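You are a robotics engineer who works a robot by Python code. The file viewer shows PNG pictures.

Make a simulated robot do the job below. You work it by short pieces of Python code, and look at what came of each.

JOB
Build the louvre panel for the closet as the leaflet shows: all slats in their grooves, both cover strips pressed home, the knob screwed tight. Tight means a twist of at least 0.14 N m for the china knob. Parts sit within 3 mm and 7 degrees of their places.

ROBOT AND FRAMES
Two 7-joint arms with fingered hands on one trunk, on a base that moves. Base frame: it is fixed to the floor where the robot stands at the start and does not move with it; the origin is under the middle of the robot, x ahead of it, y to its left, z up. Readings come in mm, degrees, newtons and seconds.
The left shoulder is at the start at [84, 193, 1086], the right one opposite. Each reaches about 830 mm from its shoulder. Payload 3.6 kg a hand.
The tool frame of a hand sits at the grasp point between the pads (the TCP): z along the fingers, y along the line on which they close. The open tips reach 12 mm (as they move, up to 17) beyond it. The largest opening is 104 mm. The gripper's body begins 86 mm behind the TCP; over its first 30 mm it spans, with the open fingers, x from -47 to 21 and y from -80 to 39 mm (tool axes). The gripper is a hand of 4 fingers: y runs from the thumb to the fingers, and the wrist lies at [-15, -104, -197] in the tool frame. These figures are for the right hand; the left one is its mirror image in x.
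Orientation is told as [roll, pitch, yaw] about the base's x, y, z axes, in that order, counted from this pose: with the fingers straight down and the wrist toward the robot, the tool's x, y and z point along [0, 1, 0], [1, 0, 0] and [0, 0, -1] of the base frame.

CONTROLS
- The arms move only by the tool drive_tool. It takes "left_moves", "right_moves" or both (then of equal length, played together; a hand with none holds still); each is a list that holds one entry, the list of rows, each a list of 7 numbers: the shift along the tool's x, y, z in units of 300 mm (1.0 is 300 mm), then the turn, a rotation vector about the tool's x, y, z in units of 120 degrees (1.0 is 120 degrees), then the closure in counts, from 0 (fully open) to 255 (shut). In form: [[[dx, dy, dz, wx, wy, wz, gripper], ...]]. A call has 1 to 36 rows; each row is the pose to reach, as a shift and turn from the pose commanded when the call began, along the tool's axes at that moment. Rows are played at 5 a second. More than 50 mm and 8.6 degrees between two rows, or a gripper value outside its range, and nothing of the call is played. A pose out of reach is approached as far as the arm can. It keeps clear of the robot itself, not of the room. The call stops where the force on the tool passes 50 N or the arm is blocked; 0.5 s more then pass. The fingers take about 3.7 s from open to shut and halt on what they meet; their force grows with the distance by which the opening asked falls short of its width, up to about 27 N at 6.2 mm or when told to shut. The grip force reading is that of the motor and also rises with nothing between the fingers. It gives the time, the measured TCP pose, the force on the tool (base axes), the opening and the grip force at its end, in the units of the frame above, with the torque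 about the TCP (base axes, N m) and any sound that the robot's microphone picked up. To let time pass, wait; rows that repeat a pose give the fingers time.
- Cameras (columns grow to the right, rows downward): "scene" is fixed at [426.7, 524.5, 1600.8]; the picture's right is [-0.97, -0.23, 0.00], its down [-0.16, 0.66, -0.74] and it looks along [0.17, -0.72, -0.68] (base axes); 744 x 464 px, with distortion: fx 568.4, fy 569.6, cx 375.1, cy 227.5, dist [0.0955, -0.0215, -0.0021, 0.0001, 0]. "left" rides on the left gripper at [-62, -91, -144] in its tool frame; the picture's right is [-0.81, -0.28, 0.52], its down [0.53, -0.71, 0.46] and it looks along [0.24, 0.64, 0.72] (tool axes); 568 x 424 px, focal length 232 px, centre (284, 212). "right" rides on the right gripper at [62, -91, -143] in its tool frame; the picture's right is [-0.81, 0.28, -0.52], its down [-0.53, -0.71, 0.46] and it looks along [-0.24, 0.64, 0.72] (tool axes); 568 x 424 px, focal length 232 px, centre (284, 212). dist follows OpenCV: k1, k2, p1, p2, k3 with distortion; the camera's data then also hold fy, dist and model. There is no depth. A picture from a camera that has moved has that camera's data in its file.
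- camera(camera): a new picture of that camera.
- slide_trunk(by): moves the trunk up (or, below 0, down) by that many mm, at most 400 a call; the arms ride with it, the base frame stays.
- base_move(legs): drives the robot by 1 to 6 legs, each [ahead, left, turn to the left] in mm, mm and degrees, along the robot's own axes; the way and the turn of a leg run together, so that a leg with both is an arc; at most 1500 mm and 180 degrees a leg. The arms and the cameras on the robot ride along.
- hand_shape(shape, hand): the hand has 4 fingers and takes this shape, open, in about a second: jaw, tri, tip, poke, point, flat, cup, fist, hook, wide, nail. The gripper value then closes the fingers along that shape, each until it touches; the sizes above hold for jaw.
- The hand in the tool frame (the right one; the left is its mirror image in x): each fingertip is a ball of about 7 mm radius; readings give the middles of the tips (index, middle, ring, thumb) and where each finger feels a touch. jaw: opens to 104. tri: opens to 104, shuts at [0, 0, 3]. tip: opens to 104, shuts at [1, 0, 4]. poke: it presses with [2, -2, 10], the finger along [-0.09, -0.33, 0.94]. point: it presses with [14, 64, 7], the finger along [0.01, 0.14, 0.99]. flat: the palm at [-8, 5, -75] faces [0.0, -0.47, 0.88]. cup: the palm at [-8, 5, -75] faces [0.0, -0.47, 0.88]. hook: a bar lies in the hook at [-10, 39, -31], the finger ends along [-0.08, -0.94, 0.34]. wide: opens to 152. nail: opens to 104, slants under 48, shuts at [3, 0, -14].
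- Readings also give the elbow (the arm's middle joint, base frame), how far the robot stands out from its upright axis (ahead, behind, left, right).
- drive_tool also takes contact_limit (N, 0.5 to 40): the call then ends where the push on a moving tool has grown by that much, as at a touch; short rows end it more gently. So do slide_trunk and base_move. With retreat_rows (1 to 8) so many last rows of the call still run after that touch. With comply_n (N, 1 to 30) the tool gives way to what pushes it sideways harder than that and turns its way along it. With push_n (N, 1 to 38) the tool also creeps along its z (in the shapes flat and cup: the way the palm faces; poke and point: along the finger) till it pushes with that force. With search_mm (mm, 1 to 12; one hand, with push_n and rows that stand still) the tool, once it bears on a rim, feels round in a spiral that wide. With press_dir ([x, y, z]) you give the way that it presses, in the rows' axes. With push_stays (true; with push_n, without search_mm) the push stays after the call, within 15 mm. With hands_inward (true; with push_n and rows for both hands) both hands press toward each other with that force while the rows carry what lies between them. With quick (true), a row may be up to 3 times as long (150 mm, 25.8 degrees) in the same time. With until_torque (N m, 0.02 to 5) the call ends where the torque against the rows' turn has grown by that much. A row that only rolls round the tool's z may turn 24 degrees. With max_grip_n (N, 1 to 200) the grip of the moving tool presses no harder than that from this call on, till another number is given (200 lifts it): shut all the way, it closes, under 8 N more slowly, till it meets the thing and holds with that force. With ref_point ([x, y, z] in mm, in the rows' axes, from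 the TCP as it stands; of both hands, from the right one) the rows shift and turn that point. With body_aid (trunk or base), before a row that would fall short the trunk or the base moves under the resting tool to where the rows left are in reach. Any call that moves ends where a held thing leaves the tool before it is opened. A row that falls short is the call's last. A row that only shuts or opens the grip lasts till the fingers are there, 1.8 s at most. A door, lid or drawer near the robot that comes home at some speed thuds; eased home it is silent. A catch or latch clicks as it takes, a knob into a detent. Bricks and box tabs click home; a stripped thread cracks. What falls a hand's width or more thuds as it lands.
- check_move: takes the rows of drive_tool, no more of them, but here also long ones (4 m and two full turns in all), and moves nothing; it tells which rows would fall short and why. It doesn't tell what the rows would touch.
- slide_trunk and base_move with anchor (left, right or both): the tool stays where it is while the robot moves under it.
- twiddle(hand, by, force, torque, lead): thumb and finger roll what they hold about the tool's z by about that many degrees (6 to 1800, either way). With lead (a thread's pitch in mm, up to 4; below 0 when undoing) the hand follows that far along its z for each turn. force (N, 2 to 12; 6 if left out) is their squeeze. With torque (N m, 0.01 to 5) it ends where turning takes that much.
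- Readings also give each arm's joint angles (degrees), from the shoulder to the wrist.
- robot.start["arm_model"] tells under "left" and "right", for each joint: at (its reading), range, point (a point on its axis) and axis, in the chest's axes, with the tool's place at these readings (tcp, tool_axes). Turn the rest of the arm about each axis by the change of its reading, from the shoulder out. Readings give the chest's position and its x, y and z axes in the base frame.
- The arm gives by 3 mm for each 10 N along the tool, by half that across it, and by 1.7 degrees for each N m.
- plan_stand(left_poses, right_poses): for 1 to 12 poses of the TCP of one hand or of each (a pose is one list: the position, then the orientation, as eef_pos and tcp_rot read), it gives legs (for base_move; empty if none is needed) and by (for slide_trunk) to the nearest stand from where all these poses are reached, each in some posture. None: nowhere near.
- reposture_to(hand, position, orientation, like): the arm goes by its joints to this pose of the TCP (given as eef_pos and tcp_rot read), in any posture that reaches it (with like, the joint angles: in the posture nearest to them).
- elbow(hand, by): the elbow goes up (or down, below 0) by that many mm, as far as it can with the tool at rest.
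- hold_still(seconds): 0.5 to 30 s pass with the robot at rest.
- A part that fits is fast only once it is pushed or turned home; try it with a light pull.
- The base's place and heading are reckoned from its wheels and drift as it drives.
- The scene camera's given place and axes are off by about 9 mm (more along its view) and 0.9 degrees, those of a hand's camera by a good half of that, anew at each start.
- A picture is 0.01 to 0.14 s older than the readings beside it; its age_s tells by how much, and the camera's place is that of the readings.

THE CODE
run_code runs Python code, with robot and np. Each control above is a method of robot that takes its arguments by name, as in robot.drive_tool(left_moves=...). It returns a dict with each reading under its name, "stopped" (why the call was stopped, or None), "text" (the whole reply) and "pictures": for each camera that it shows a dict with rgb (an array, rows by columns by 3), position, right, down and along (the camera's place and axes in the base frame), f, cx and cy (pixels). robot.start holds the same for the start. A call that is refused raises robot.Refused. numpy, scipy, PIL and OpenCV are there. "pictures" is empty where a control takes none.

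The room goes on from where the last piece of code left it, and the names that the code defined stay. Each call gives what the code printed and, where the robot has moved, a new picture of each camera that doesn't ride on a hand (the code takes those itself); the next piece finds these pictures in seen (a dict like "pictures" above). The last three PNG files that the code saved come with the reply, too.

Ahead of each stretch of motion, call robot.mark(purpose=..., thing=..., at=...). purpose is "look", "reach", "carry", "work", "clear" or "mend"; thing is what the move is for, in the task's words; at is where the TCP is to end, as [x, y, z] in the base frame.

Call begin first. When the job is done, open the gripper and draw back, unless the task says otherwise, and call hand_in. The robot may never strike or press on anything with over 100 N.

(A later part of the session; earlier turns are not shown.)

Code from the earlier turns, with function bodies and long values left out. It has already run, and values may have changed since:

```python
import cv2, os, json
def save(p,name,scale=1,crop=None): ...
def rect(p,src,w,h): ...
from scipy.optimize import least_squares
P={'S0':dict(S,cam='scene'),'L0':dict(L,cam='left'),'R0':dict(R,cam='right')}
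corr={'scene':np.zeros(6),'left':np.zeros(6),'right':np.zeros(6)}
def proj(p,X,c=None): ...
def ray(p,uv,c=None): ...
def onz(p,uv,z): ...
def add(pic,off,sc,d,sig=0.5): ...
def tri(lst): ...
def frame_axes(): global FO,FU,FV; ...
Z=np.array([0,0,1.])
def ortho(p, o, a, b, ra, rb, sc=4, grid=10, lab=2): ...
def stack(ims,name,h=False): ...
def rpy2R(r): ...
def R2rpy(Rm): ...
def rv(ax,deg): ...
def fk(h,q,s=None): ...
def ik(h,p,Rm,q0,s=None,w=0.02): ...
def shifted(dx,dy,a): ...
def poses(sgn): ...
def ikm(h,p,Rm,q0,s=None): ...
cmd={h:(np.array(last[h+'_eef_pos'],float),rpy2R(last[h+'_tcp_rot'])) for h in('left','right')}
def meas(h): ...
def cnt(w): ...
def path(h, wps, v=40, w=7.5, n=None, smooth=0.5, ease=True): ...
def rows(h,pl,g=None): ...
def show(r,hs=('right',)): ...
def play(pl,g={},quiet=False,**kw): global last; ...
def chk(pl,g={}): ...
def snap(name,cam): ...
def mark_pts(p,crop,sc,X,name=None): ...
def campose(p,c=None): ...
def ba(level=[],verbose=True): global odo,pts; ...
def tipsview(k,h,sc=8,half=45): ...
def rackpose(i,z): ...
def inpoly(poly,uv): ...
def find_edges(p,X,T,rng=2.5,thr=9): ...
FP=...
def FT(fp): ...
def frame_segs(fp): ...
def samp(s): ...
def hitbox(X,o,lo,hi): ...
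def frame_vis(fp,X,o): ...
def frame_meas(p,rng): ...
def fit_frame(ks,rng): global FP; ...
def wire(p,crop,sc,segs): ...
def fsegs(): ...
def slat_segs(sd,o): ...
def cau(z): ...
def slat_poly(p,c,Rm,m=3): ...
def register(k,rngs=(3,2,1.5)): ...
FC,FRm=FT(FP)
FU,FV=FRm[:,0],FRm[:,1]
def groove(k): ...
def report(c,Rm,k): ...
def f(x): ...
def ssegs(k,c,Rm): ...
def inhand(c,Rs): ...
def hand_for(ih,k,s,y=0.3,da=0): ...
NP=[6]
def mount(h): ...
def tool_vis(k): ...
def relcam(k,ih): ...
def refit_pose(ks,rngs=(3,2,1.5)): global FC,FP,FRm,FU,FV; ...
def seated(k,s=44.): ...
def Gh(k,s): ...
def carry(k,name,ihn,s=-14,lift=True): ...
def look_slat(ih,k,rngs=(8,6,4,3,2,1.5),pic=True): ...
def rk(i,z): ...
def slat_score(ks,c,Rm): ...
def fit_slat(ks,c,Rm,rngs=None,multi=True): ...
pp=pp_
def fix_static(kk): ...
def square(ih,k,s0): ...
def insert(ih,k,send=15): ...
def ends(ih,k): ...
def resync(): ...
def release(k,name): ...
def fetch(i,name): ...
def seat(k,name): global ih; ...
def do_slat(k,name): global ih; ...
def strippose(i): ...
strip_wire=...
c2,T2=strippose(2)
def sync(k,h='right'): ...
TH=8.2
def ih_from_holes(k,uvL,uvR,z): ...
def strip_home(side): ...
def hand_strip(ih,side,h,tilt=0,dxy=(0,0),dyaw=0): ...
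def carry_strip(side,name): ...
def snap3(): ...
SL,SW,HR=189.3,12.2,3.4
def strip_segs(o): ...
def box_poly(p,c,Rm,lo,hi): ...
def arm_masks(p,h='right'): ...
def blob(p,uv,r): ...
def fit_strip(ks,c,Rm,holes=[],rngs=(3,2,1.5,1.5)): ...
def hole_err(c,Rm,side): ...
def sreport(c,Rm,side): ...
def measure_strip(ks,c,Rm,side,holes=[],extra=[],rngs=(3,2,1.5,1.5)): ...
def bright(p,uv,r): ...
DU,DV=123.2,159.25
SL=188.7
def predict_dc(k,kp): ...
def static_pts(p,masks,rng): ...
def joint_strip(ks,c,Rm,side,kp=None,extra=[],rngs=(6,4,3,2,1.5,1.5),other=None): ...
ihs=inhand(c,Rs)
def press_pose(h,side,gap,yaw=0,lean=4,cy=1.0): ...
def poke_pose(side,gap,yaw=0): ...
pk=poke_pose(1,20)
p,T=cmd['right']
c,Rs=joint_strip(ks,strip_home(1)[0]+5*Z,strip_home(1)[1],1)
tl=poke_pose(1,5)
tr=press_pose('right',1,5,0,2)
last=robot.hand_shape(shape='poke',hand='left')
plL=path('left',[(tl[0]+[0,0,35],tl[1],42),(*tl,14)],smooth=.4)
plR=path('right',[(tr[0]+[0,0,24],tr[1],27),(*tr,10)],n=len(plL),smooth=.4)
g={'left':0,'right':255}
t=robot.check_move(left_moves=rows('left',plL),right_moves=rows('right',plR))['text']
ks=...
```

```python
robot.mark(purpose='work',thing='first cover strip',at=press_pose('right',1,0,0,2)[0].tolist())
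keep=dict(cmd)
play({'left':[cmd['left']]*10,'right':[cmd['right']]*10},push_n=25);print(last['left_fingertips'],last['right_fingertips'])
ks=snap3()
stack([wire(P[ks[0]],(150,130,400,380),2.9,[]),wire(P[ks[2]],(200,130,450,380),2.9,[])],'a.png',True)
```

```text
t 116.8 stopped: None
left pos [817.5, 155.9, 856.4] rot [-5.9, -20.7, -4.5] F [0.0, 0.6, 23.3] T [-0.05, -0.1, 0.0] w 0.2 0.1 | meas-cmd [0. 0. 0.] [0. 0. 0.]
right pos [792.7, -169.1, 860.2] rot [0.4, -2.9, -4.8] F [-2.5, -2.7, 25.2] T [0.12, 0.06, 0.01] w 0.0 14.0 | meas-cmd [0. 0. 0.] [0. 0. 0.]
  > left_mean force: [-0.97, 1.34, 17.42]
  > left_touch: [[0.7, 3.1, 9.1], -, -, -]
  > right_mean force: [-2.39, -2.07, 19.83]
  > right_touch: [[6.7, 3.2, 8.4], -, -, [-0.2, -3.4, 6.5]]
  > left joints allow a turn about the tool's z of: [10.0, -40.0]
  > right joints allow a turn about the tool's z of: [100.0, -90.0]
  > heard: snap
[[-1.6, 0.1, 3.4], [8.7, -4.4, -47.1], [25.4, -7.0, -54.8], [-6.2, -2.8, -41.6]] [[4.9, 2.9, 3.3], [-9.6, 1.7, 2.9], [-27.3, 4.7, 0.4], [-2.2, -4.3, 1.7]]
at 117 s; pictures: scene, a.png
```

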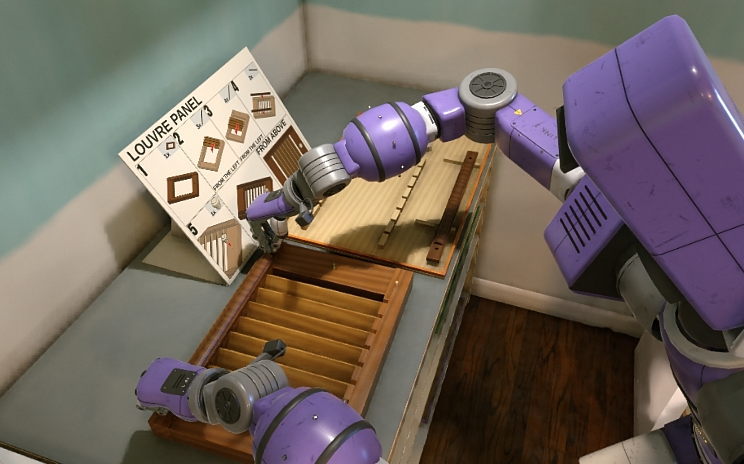

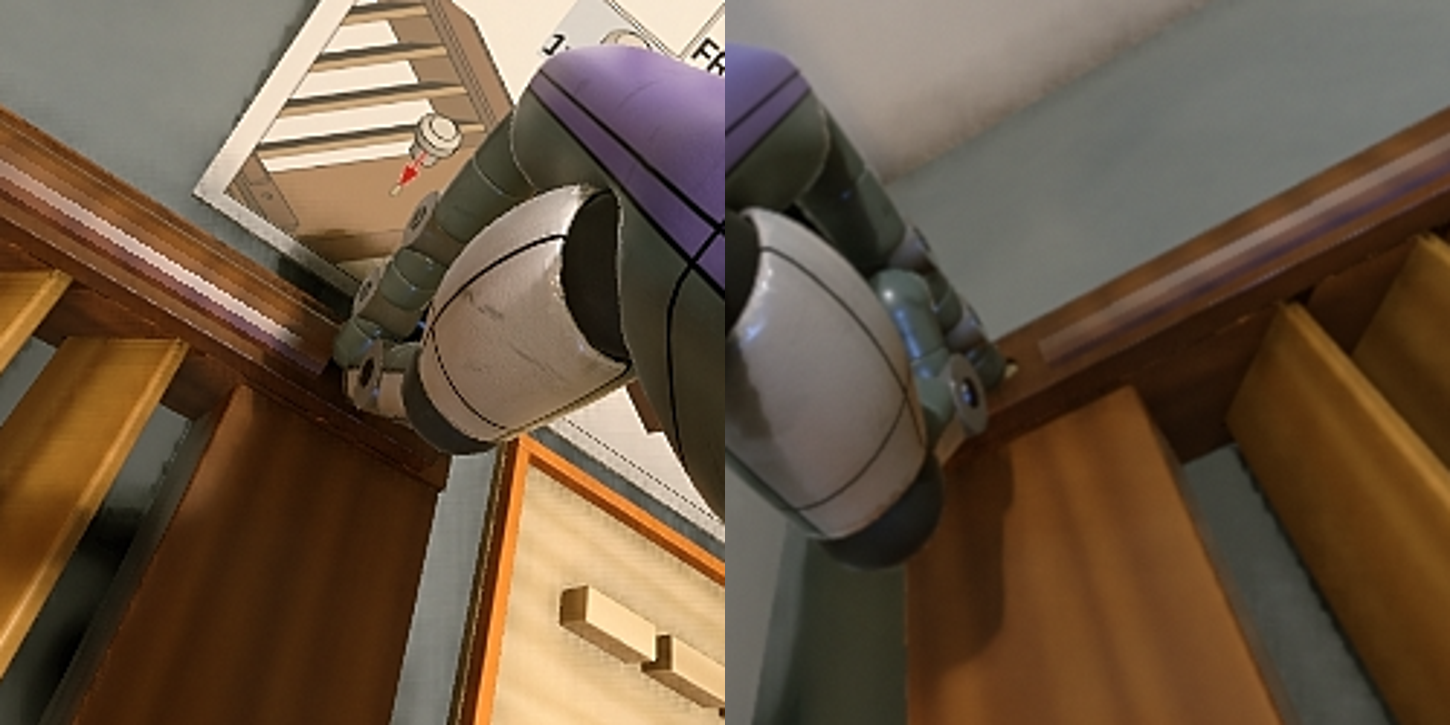

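```python
def reg_static(k,strips,rngs=(6,4,3,2,1.5,1.5),sig=2.5):
    p=P[k];p.setdefault('dc',np.zeros(6))
    for rng in rngs:
        X,e,n=static_pts(p,[box_poly(p,*x,[-SL-1,-SW-1,-3],[SL+1,SW+1,TH+1]) for x in strips],rng)
        s=least_squares(lambda dc:np.r_[dc/pp/sig,cau(((proj(p,X,corr[p['cam']]+dc)-e)*n).sum(1)/(.3*rng))],p['dc']);p['dc']=s.x
    return len(X),round(np.median(np.abs(s.fun))*.45,2),p['dc']
def gam(k,g=.55):
    q=dict(P[k]);q['rgb']=((P[k]['rgb']/255.)**g*255).astype(np.uint8);return q
ims=[]
for k in('R35','R36','L35','L36'):
    print(k,reg_static(k,[strip_home(1)]),tool_vis(k)[0])
    ims.append(ortho(gam(k),FC+110.6*FU,FV,Z,(-200,-20) if k[0]=='R' else (20,200),(-12,18),8,10,2))
stack(ims,'a.png')
for k in('S34','S35','S36'):
    P[k]['mask']=[]
stack([ortho(gam(k),FC+110.6*FU,FV,Z,(-200,-20),(-15,25),8,10,2) for k in('S34','S35','S36')],'b.png')
```

```text
R35 (14, np.float64(0.09), array([ 0.71, -0.03, -0.31,  0.01,  0.01,  0.01])) [ 792.25 -171.11  862.83]
R36 (14, np.float64(0.07), array([ 0.86,  0.48,  0.17,  0.02,  0.02, -0.04])) [ 791.   -169.48  861.1 ]
L35 (14, np.float64(0.26), array([1.25, 1.37, 0.98, 0.09, 0.18, 0.04])) [819.29 155.05 861.62]
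L36 (14, np.float64(0.22), array([ 0.62,  1.25,  0.78,  0.13,  0.19, -0.03])) [816.89 154.9  855.58]
at 117 s; pictures: a.png, b.png
```

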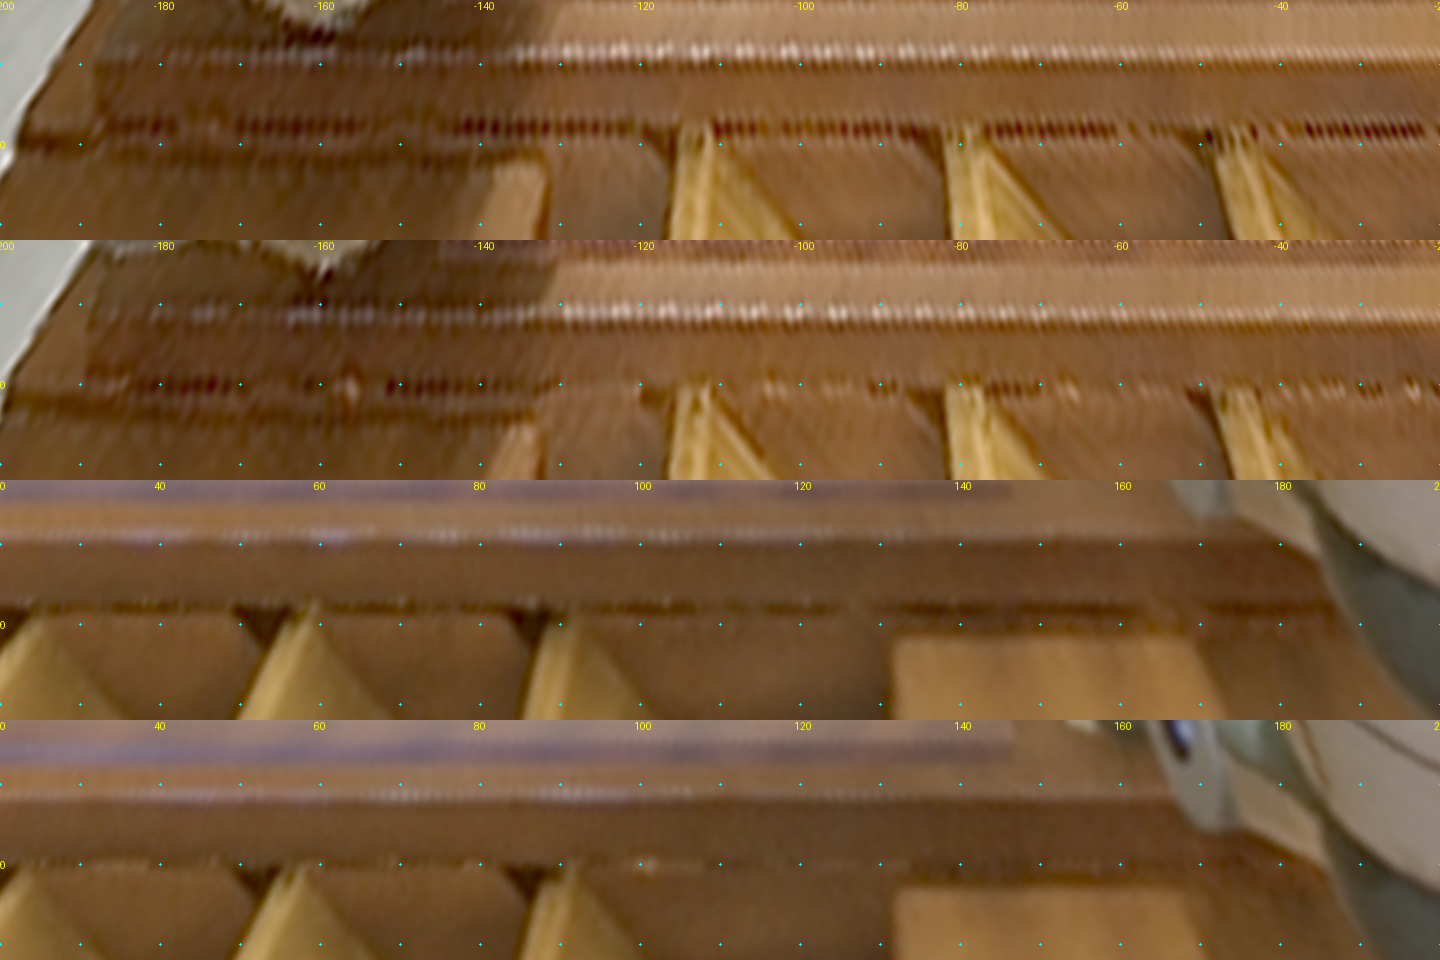

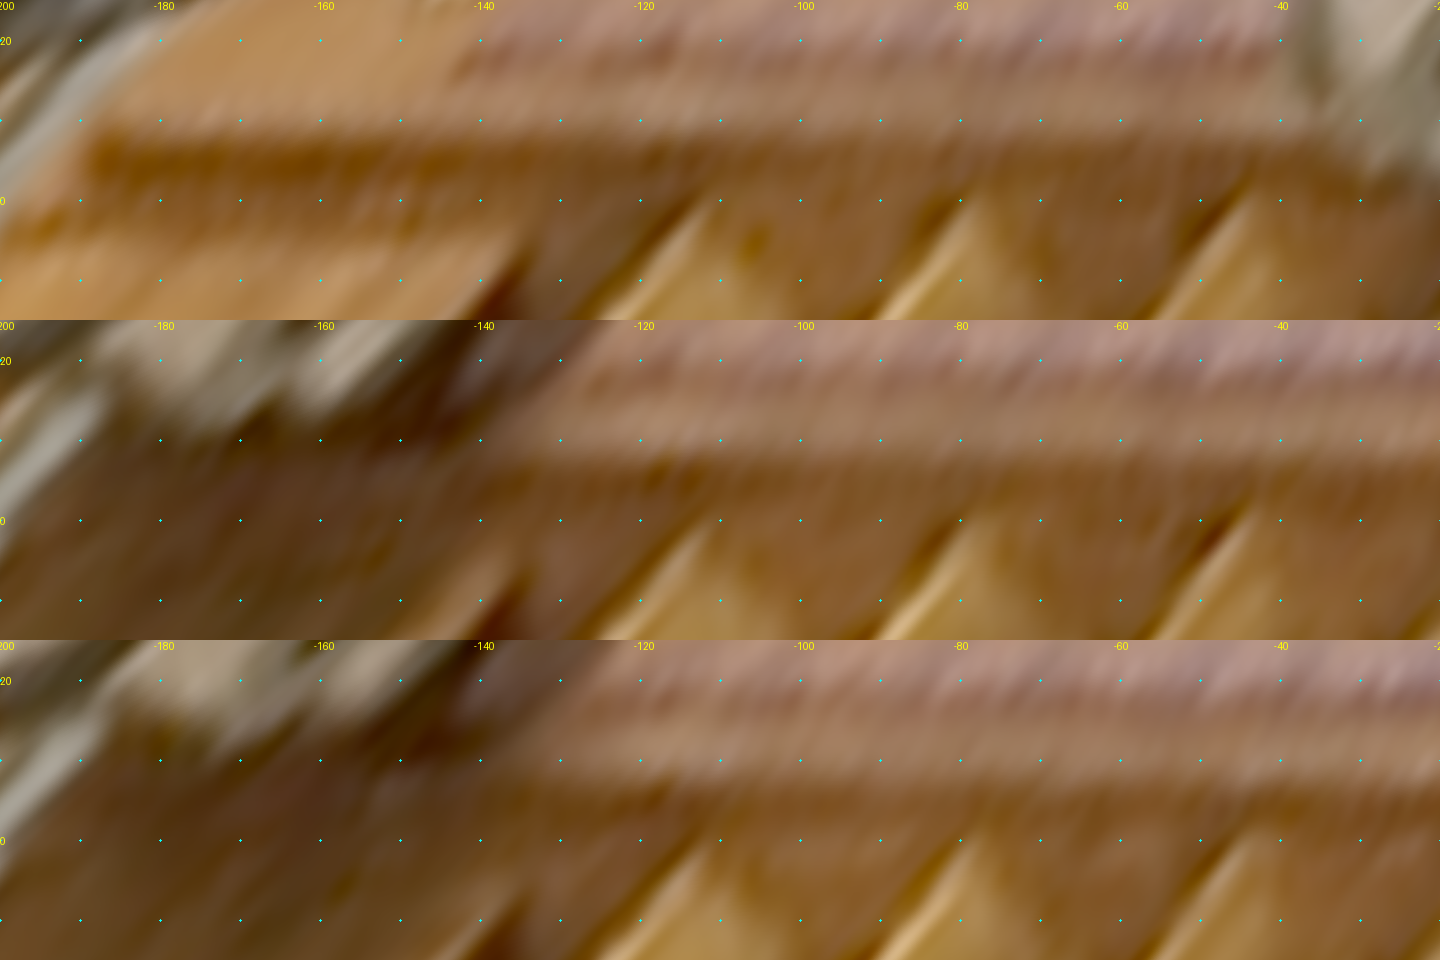

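```python
def box_poly(p,c,Rm,lo,hi):
    X=np.array([[a,b,e] for a in np.linspace(lo[0],hi[0],15) for b in np.linspace(lo[1],hi[1],9) for e in(lo[2],hi[2])],float)@Rm.T+c
    X=X[(X-p['position'])@p['along']>25]
    return cv2.convexHull(np.float32(proj(p,X)))[:,0] if len(X)>2 else np.float32([[-9,-9],[-8,-9],[-9,-8]])
ims=[]
for k in('R35','R36','L35','L36'):
    P[k]['dc']=np.zeros(6);print(k,reg_static(k,[strip_home(1)]),tool_vis(k)[0],campose(P[k])[0])
    r=(-195,-105) if k[0]=='R' else (75,165)
    ims.append(ortho(gam(k),FC+110.1*FU,FV,Z,r,(-10,18),16,2,2))
    for vr in ([(-182,-143),(-139,-134),(-100,-90),(-66,-56)] if k[0]=='R' else [(135,160)]):
        a=np.array(ortho(P[k],FC+110.1*FU,FV,Z,vr,(-6,14),4,0)).astype(float).sum(2).mean(1);zz=14-(np.arange(len(a))+.5)/4
        d=np.abs(np.gradient(a));pk=[i for i in range(1,len(d)-1) if d[i]>=d[i-1] and d[i]>d[i+1] and d[i]>.2*d.max()];print('  ',vr,[(round(zz[i],1).item(),round(np.gradient(a)[i],1).item()) for i in pk])
stack(ims[:2],'a.png');stack(ims[2:],'b.png')
```

```text
R35 (28, np.float64(0.1), array([ 0.49,  0.37, -1.27, -0.05,  0.02, -0.11])) [ 791.13 -170.99  863.19] [ 700.08 -102.5  1004.48]
   (-182, -143) [(13.6, -3.8), (11.1, 9.6), (9.4, -7.0), (2.4, -2.0), (0.4, 3.4), (-1.9, -4.1), (-4.1, 3.1)]
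   (-139, -134) [(11.1, 15.7), (9.4, -20.2), (7.6, 4.4), (1.9, -9.6), (0.1, 10.1), (-1.6, -6.4), (-3.6, 20.3)]
   (-100, -90) [(11.1, 28.1), (9.6, -49.7), (1.6, -15.2), (-0.1, 18.2)]
   (-66, -56) [(10.9, 17.5), (9.4, -39.0), (7.6, 7.9), (1.4, -10.5), (-0.4, 14.6)]
R36 (25, np.float64(0.11), array([ 0.84,  0.21,  0.2 ,  0.01,  0.06, -0.09])) [ 791.23 -169.48  861.27] [ 697.81 -102.17 1001.58]
   (-182, -143) [(12.6, -2.0), (10.9, 9.0), (9.1, -7.3), (7.6, 1.9), (2.4, -1.9), (0.6, 3.4), (-1.6, -3.5), (-3.9, 3.3)]
   (-139, -134) [(10.6, 17.3), (9.1, -17.2), (7.6, 3.6), (2.1, -3.6), (0.4, 7.1), (-1.6, -7.3), (-3.6, 14.4)]
   (-100, -90) [(10.9, 25.6), (9.4, -47.4)]
   (-66, -56) [(10.6, 18.2), (9.1, -40.3)]
L35 (14, np.float64(0.21), array([ 1.3 ,  1.76, -0.06,  0.01,  0.21,  0.08])) [818.03 155.16 861.64] [685.52 118.33 973.62]
   (135, 160) [(9.9, -14.0), (1.9, -7.7), (0.1, 5.4), (-2.9, 13.0)]
L36 (16, np.float64(0.19), array([ 0.62,  1.27,  0.53,  0.12,  0.17, -0.01])) [816.66 154.96 855.69] [680.7  119.1  963.76]
   (135, 160) [(8.6, -13.6), (-2.9, 13.7)]
at 117 s; pictures: a.png, b.png
```

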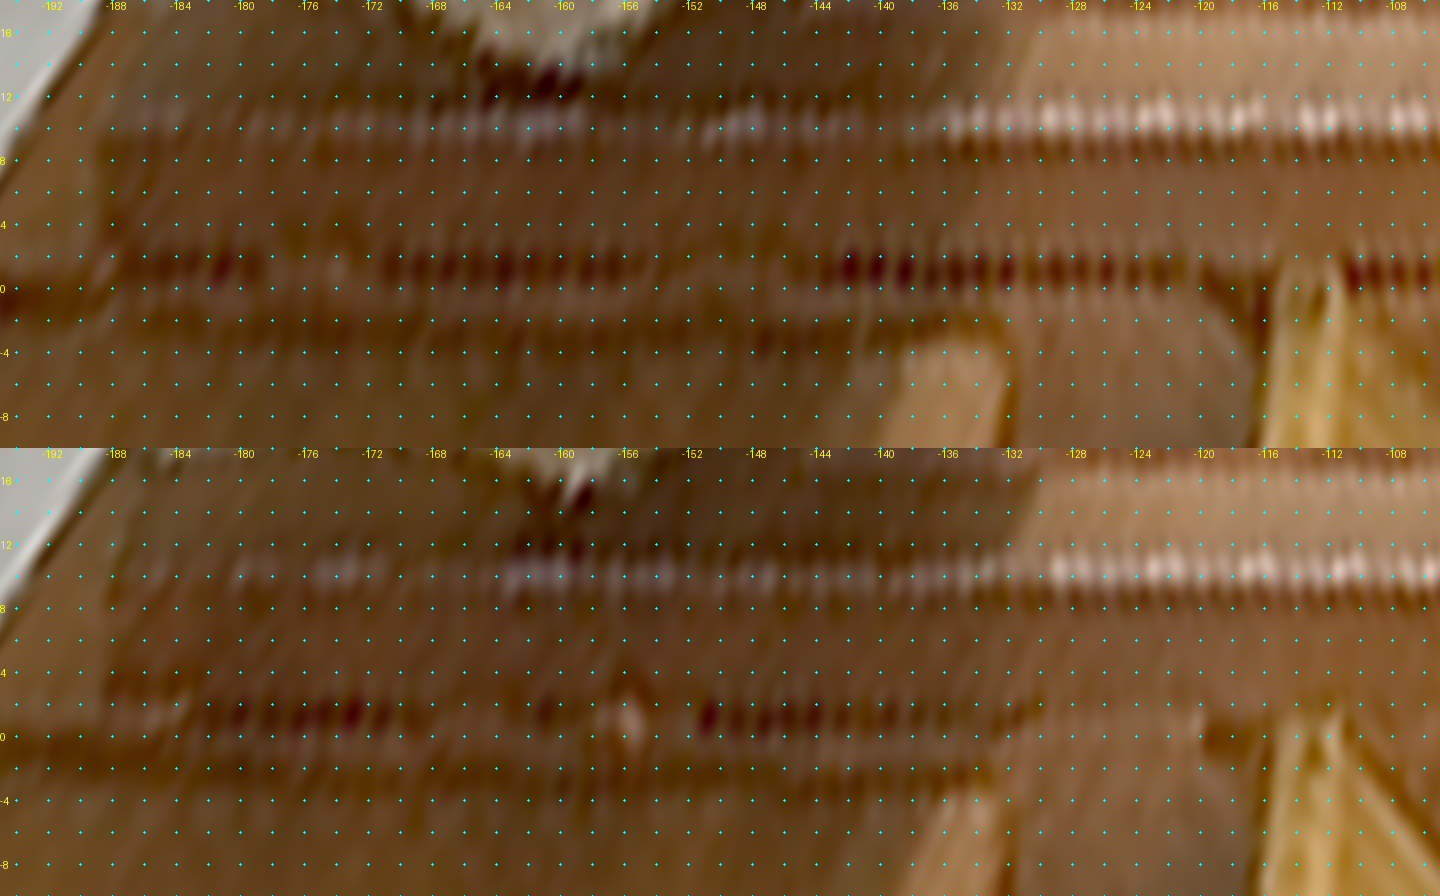

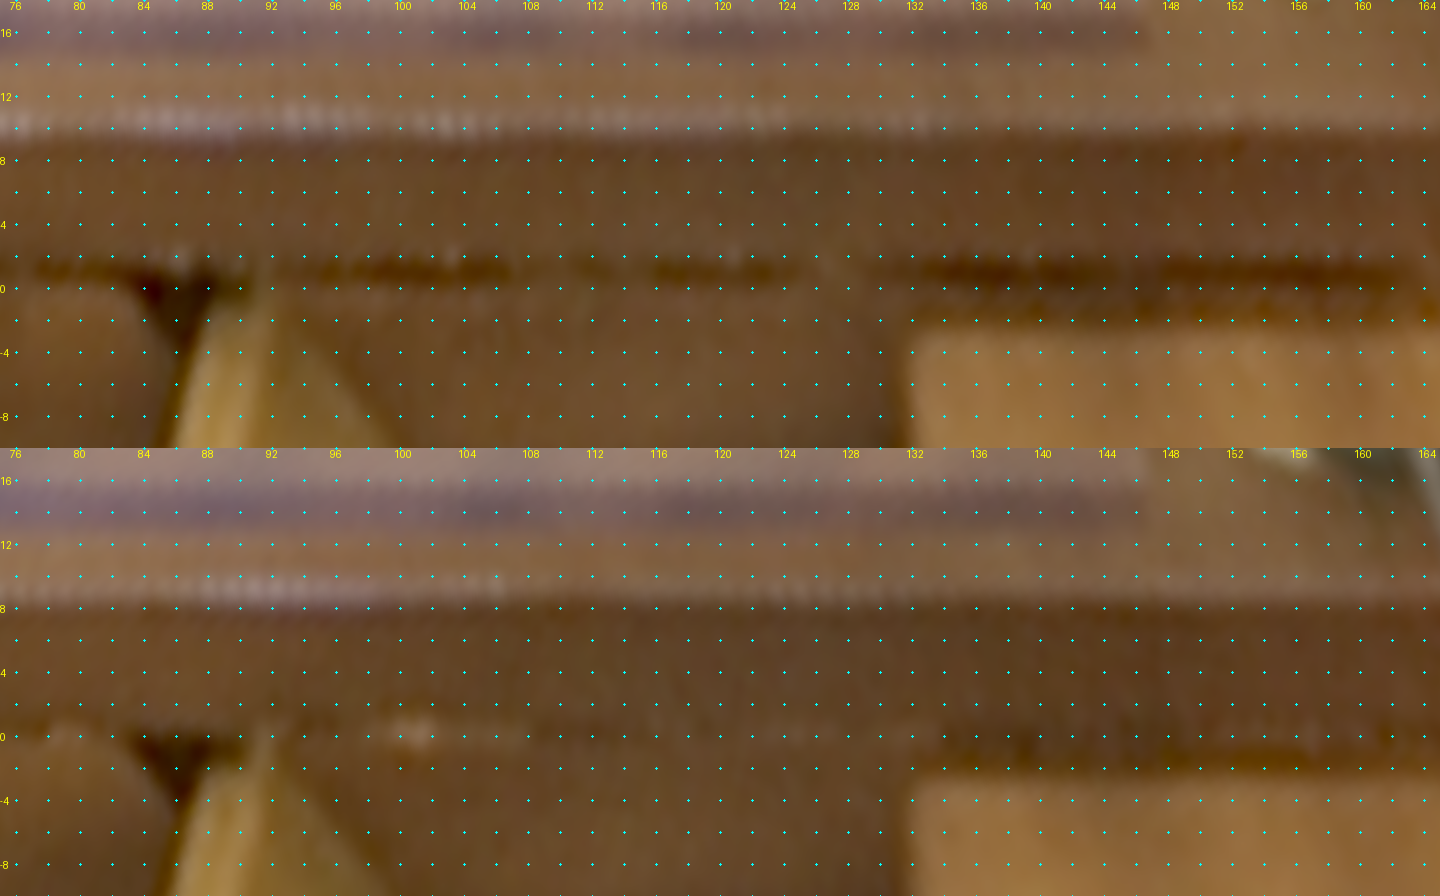

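```python
ims=[]
for k in('S35','S36'):
    p_=P[k];s=p_['state'];t=np.array(s['right_eef_pos'])+np.array(s['right_fingertips'])@rpy2R(s['right_tcp_rot']).T
    o,_=campose(p_);sg=[]
    for x in t:
        n=(x-o)/np.linalg.norm(x-o);a=np.cross(n,Z);a/=np.linalg.norm(a);b=np.cross(n,a);H=[x+7*(a*np.cos(th)+b*np.sin(th)) for th in np.linspace(0,6.283,25)];sg+=[(H[i],H[i+1],(0,255,255)) for i in range(0,24,2)]
    ims.append(wire(gam(k,.7),(243,222,293,277),14,sg+strip_wire(*strip_home(1))))
stack(ims,'a.png',True)
stack([wire(gam(k,.6),(240,215,320,305),9,strip_wire(*strip_home(1))) for k in('R35','R36')],'b.png',True)
wire(gam('R36',.7),(0,60,430,424),3.2,strip_wire(*strip_home(1))+fsegs()[:9]+fsegs()[51:60]).save('c.png')
```

```text
at 117 s; pictures: a.png, b.png, c.png
```

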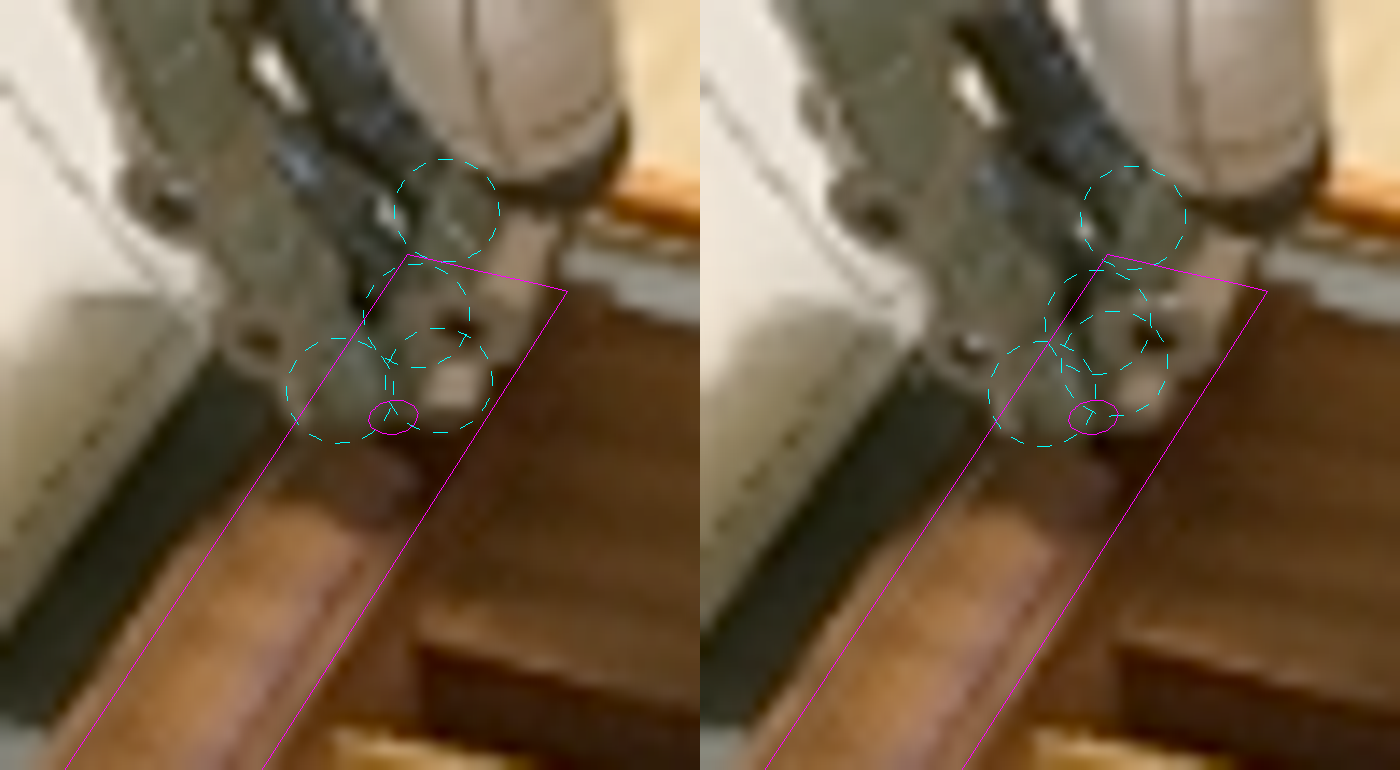

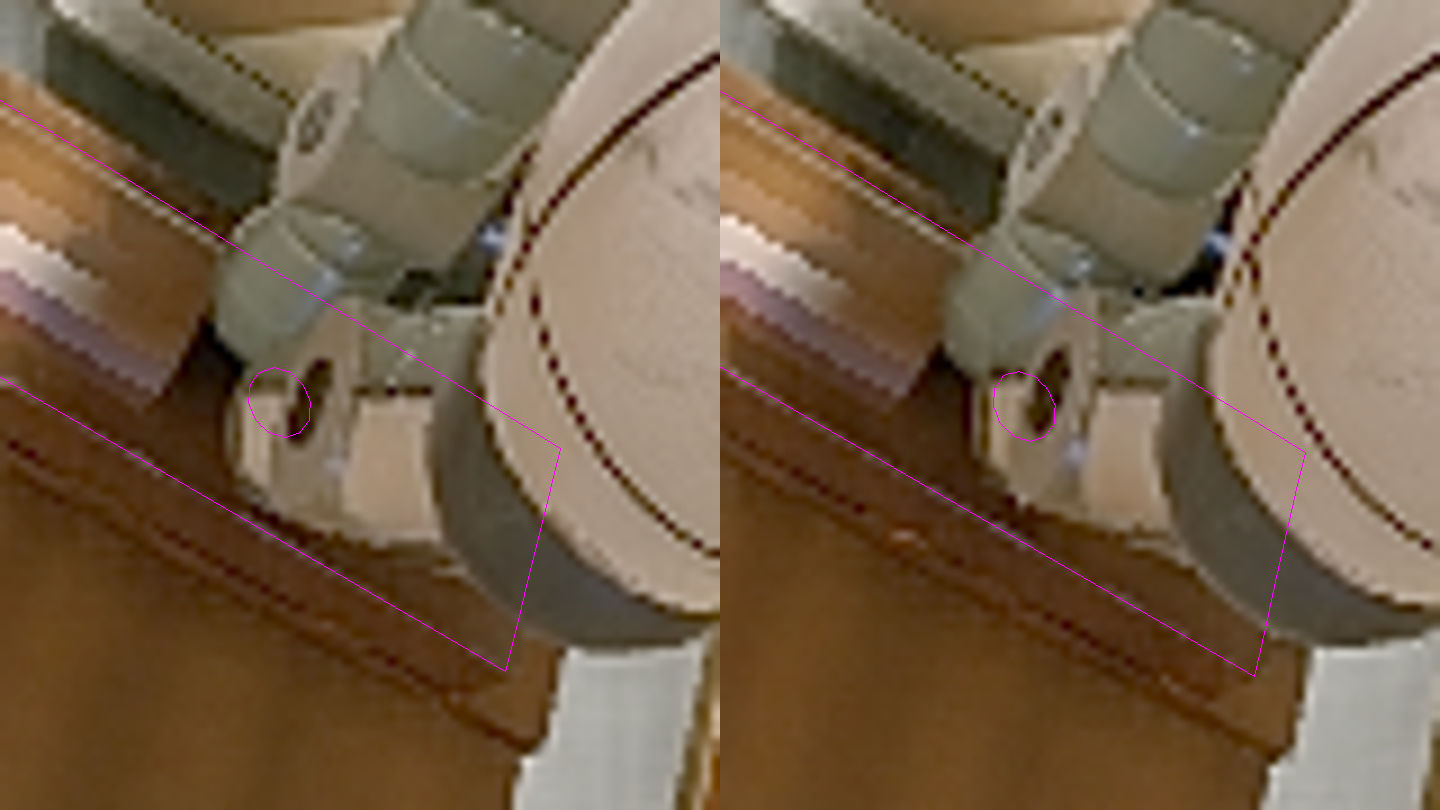

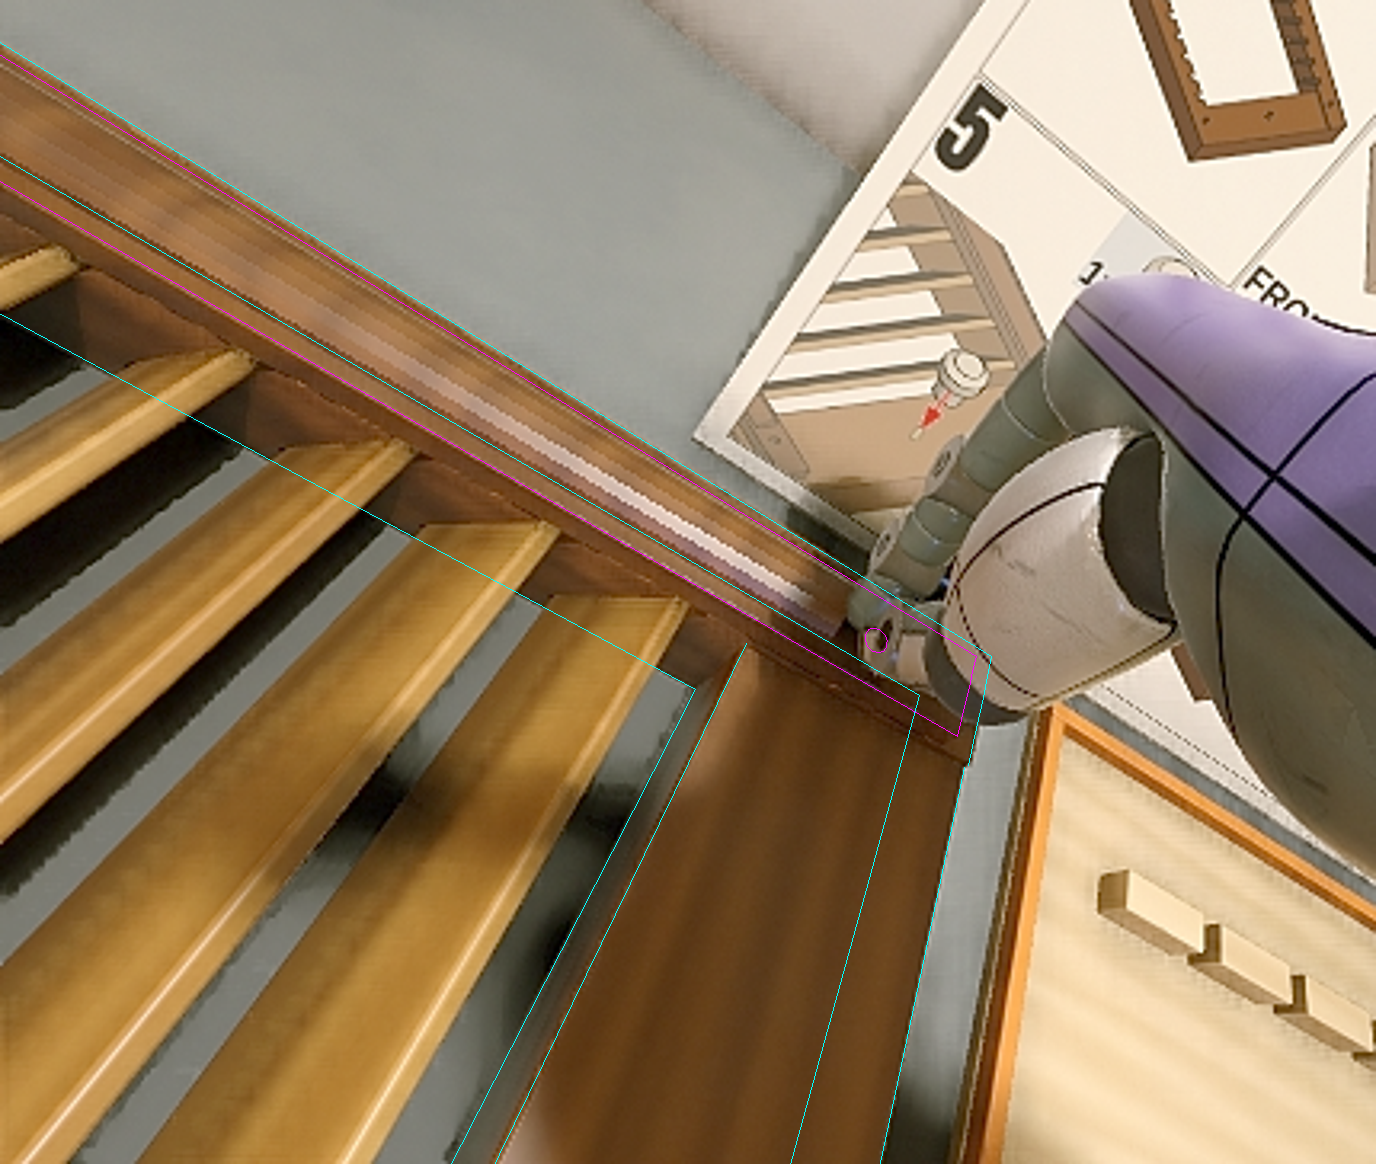

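```python
for h in cmd:cmd[h]=(keep[h][0]-[0,0,5],keep[h][1])
robot.mark(purpose='clear',thing='first cover strip',at=(cmd['right'][0]+[-15,-10,55]).tolist())
play({'left':[(cmd['left'][0]+d,cmd['left'][1]) for d in([0,0,12],[0,0,30],[-12,10,55])],'right':[(cmd['right'][0]+d,cmd['right'][1]) for d in([0,0,12],[0,0,30],[-15,-10,55])]},{'right':[255,255,cnt(31)]})
ks=snap3();ims=[]
for k,e in((ks[0],-1),(ks[2],1)):
    print(k,reg_static(k,[strip_home(1)]),tool_vis(k)[0])
    g,G=strip_home(1);u,v=proj(P[k],g+G[:,0]*e*DV).astype(int);ims.append(wire(gam(k,.7),(u-45,v-40,u+45,v+50),8,strip_wire(g,G)))
stack(ims,'a.png',True)
```

```text
t 117.9 stopped: None
left pos [805.2, 168.5, 894.5] rot [-5.6, -19.4, -4.2] F [0.8, 0.0, 0.0] T [-0.03, 0.0, 0.01] w 0.2 0.1 | meas-cmd [ -1.75   1.63 -17.79] [-0.13 -0.13 -0.34]
right pos [776.2, -181.0, 898.5] rot [0.0, -2.2, -4.9] F [0.1, 0.0, 0.3] T [0.03, 0.0, -0.01] w 23.0 0.1 | meas-cmd [ -0.27   0.41 -14.38] [-0.02 -0.2  -0.07]
  > left joints allow a turn about the tool's z of: [10.0, -50.0]
  > right joints allow a turn about the tool's z of: [110.0, -100.0]
R37 (42, np.float64(0.09), array([ 1.01,  0.28, -0.79, -0.07,  0.05, -0.07])) [ 777.29 -181.27  898.5 ]
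L37 (16, np.float64(0.13), array([ 1.41,  1.65,  0.37, -0.  ,  0.19, -0.01])) [805.91 166.43 892.75]
at 118 s; pictures: scene, a.png
```

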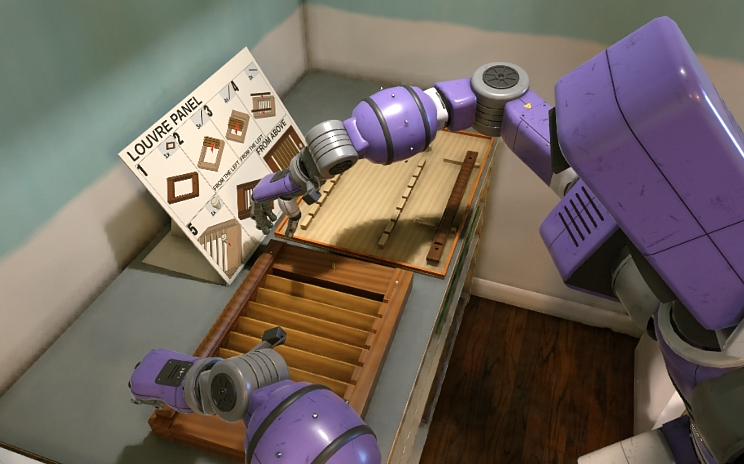

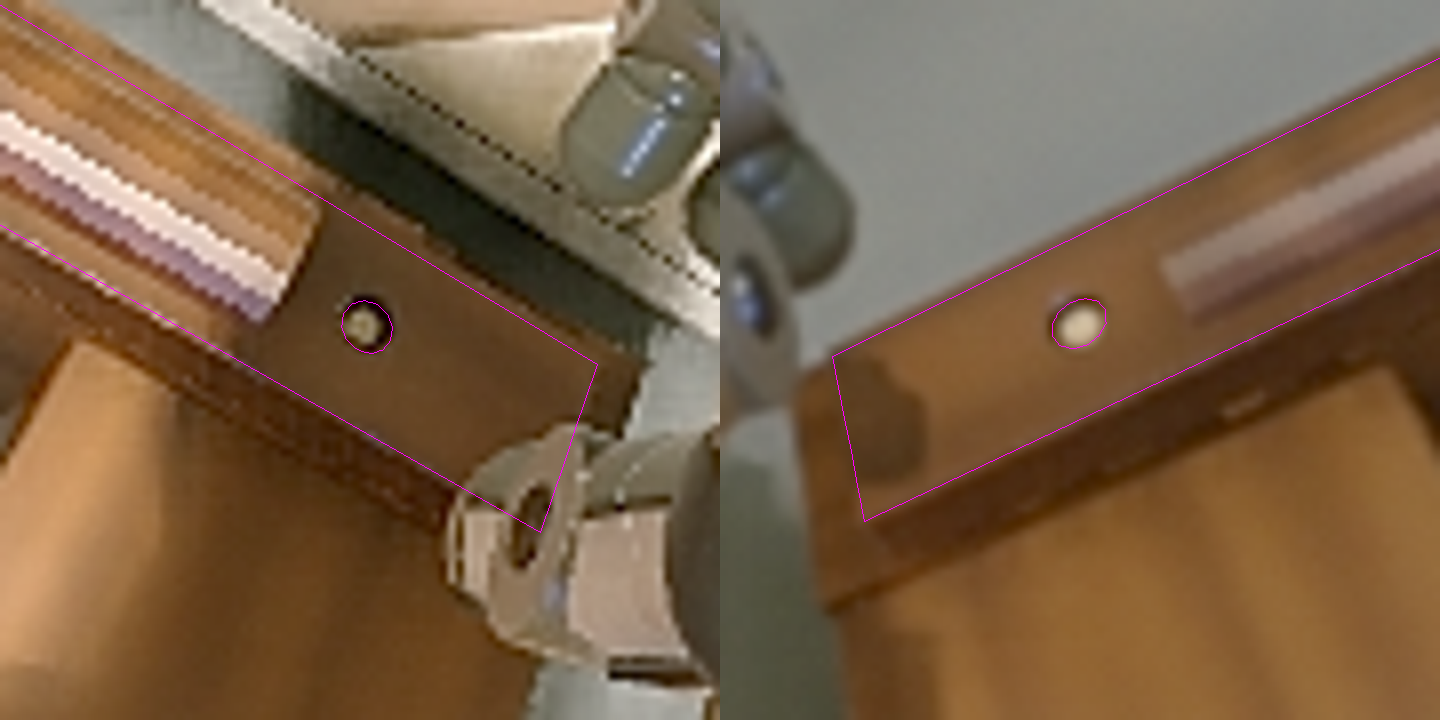

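```python
g,G=strip_home(1);ims=[]
for k,e in((ks[0],-1),(ks[2],1),('R34',1)):
    d=g+G[:,0]*e*DV;o,_=campose(P[k]);h=(o-d)*[1,1,0];print(k,'tan',np.linalg.norm(h)/(o-d)[2]);h/=np.linalg.norm(h)
    ims.append(ortho(gam(k,.8),d,h,np.cross(Z,h),(-6,6),(-6,6),40,1,1))
stack(ims,'a.png',True)
stack([ortho(gam(ks[0]),FC+110.1*FU,FV,Z,(-200,-20),(-10,18),8,2,5),ortho(gam(ks[2]),FC+110.1*FU,FV,Z,(20,200),(-10,18),8,2,5),ortho(gam(ks[0]),FC+110.1*FU,FV,Z,(-60,120),(-10,18),8,2,5),ortho(gam(ks[2]),FC+110.1*FU,FV,Z,(-140,40),(-10,18),8,2,5)],'b.png')
```

```text
R37 tan 0.627937085105404
L37 tan 0.9393461546429526
R34 tan 0.7083625993072262
at 118 s; pictures: a.png, b.png
```

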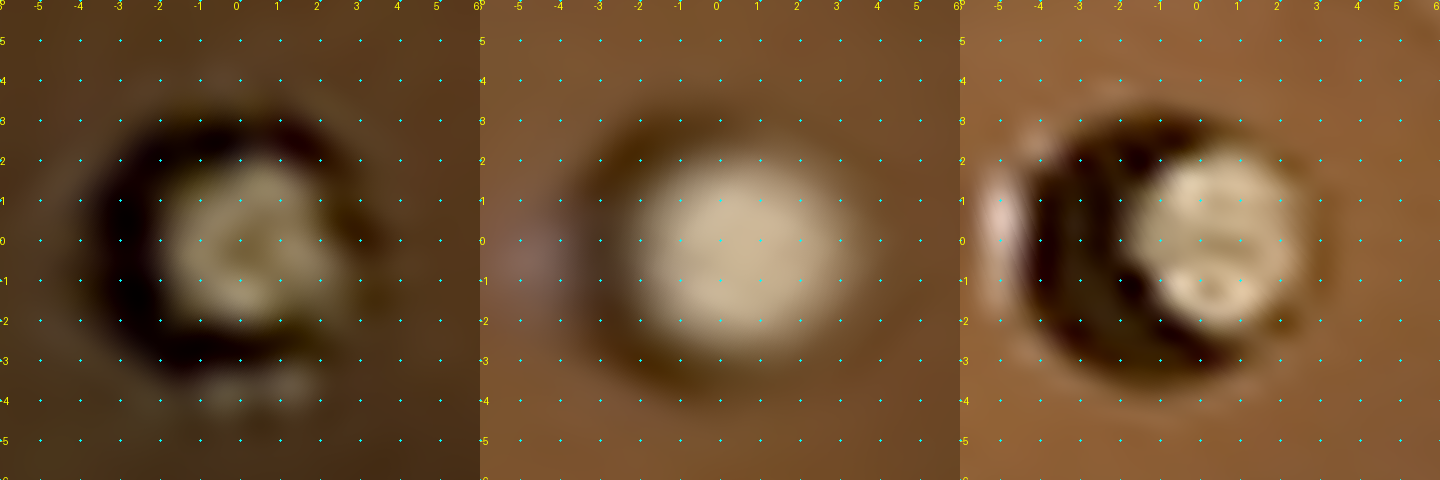

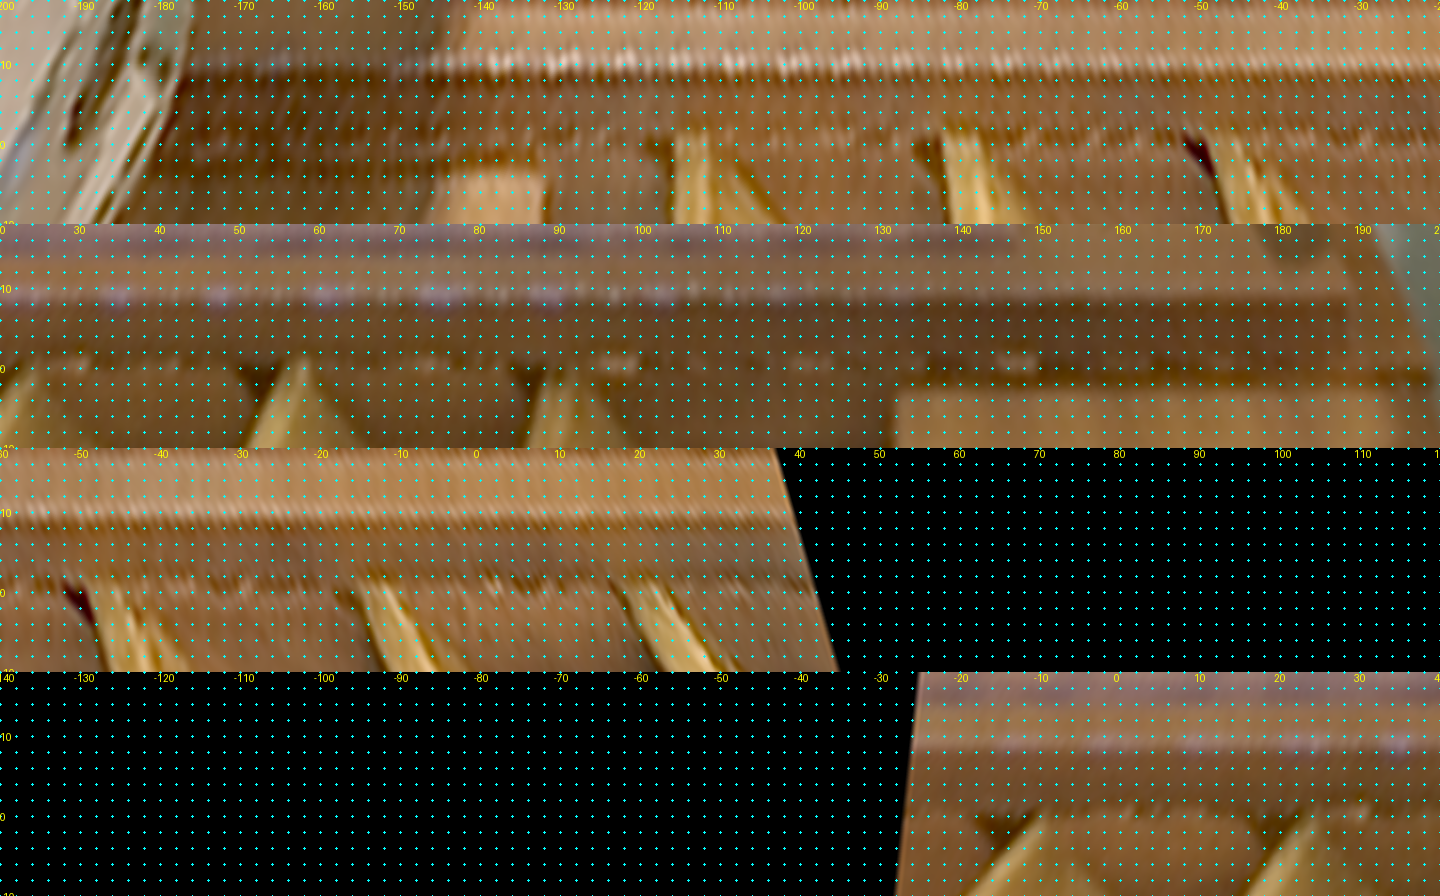

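```python
sync(ks[0]);sync(ks[2],'left')
p=c2+T2@[2,0.3,0];p[2]=846
plR=path('right',[(p+[25,22,42],T2,42),(p,T2,20)],smooth=.5)
plL=path('left',[([650,318,975],rpy2R([0,0,-45]))],n=len(plR))
t=robot.check_move(left_moves=rows('left',plL),right_moves=rows('right',plR))['text'];print(t)
t2=robot.check_move(right_moves=rows('right',plR+[(p-[0,0,24],T2),(p+[0,0,45],T2),hand_strip(ihs,-1,44),hand_strip(ihs,-1,0)]))['text'];print(t2)
if t.startswith('every') and t2.startswith('every'):
    robot.mark(purpose='reach',thing='second cover strip',at=(p-[0,0,22.5]).tolist())
    play({'left':plL,'right':plR});print(last['right_joint angles'])
    i=NP[0];NP[0]+=1;ks=['R%d'%i,'S%d'%i,'L%d'%i]
    for kk,cam in zip(ks,('right','scene','left')):snap(kk,cam)
    fix_static(ks[1])
    wire(P[ks[0]],(0,0,568,424),2.5,strip_wire(c2,T2)).save('a.png')
    P[ks[1]]['mask']=[box_poly(P[ks[1]],*strip_home(1),[-SL-2,-SW-2,-3],[SL+2,SW+2,TH+1]),box_poly(P[ks[1]],FC,FRm,[-108,-118,-30],[108,112,0])];refit_pose([ks[1]])
    print(reg_static(ks[2],[strip_home(1)]));P['L5']=P[ks[2]]
    wire(P[ks[2]],(220,0,568,300),4,fsegs()[:9]+fsegs()[51:60]+strip_wire(*strip_home(1))).save('b.png')
```

```text
every row is in reach
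left fingertips at the last pose, as now bent (base frame): [[649.0, 314.0, 972.0], [654.0, 326.0, 1022.0], [663.0, 339.0, 1030.0], [644.0, 314.0, 1016.0]]
right fingertips at the last pose, as now bent (base frame): [[499.0, -426.0, 843.0], [498.0, -443.0, 843.0], [496.0, -459.0, 847.0], [455.0, -428.0, 844.0]]
right hand would fall short: row 16, 17 (row 16: joint 4 at its end (1 is at the shoulder); short by 258.0 mm and 2.0 degrees; another posture of the arm reaches the last pose; with body_aid the robot looks for a place from which the rows are in reach)
right fingertips at the last pose, as now bent (base frame): [[584.0, 18.0, 845.0], [584.0, 1.0, 845.0], [584.0, -15.0, 848.0], [541.0, 14.0, 848.0]]
at 118 s; pictures: scene
```

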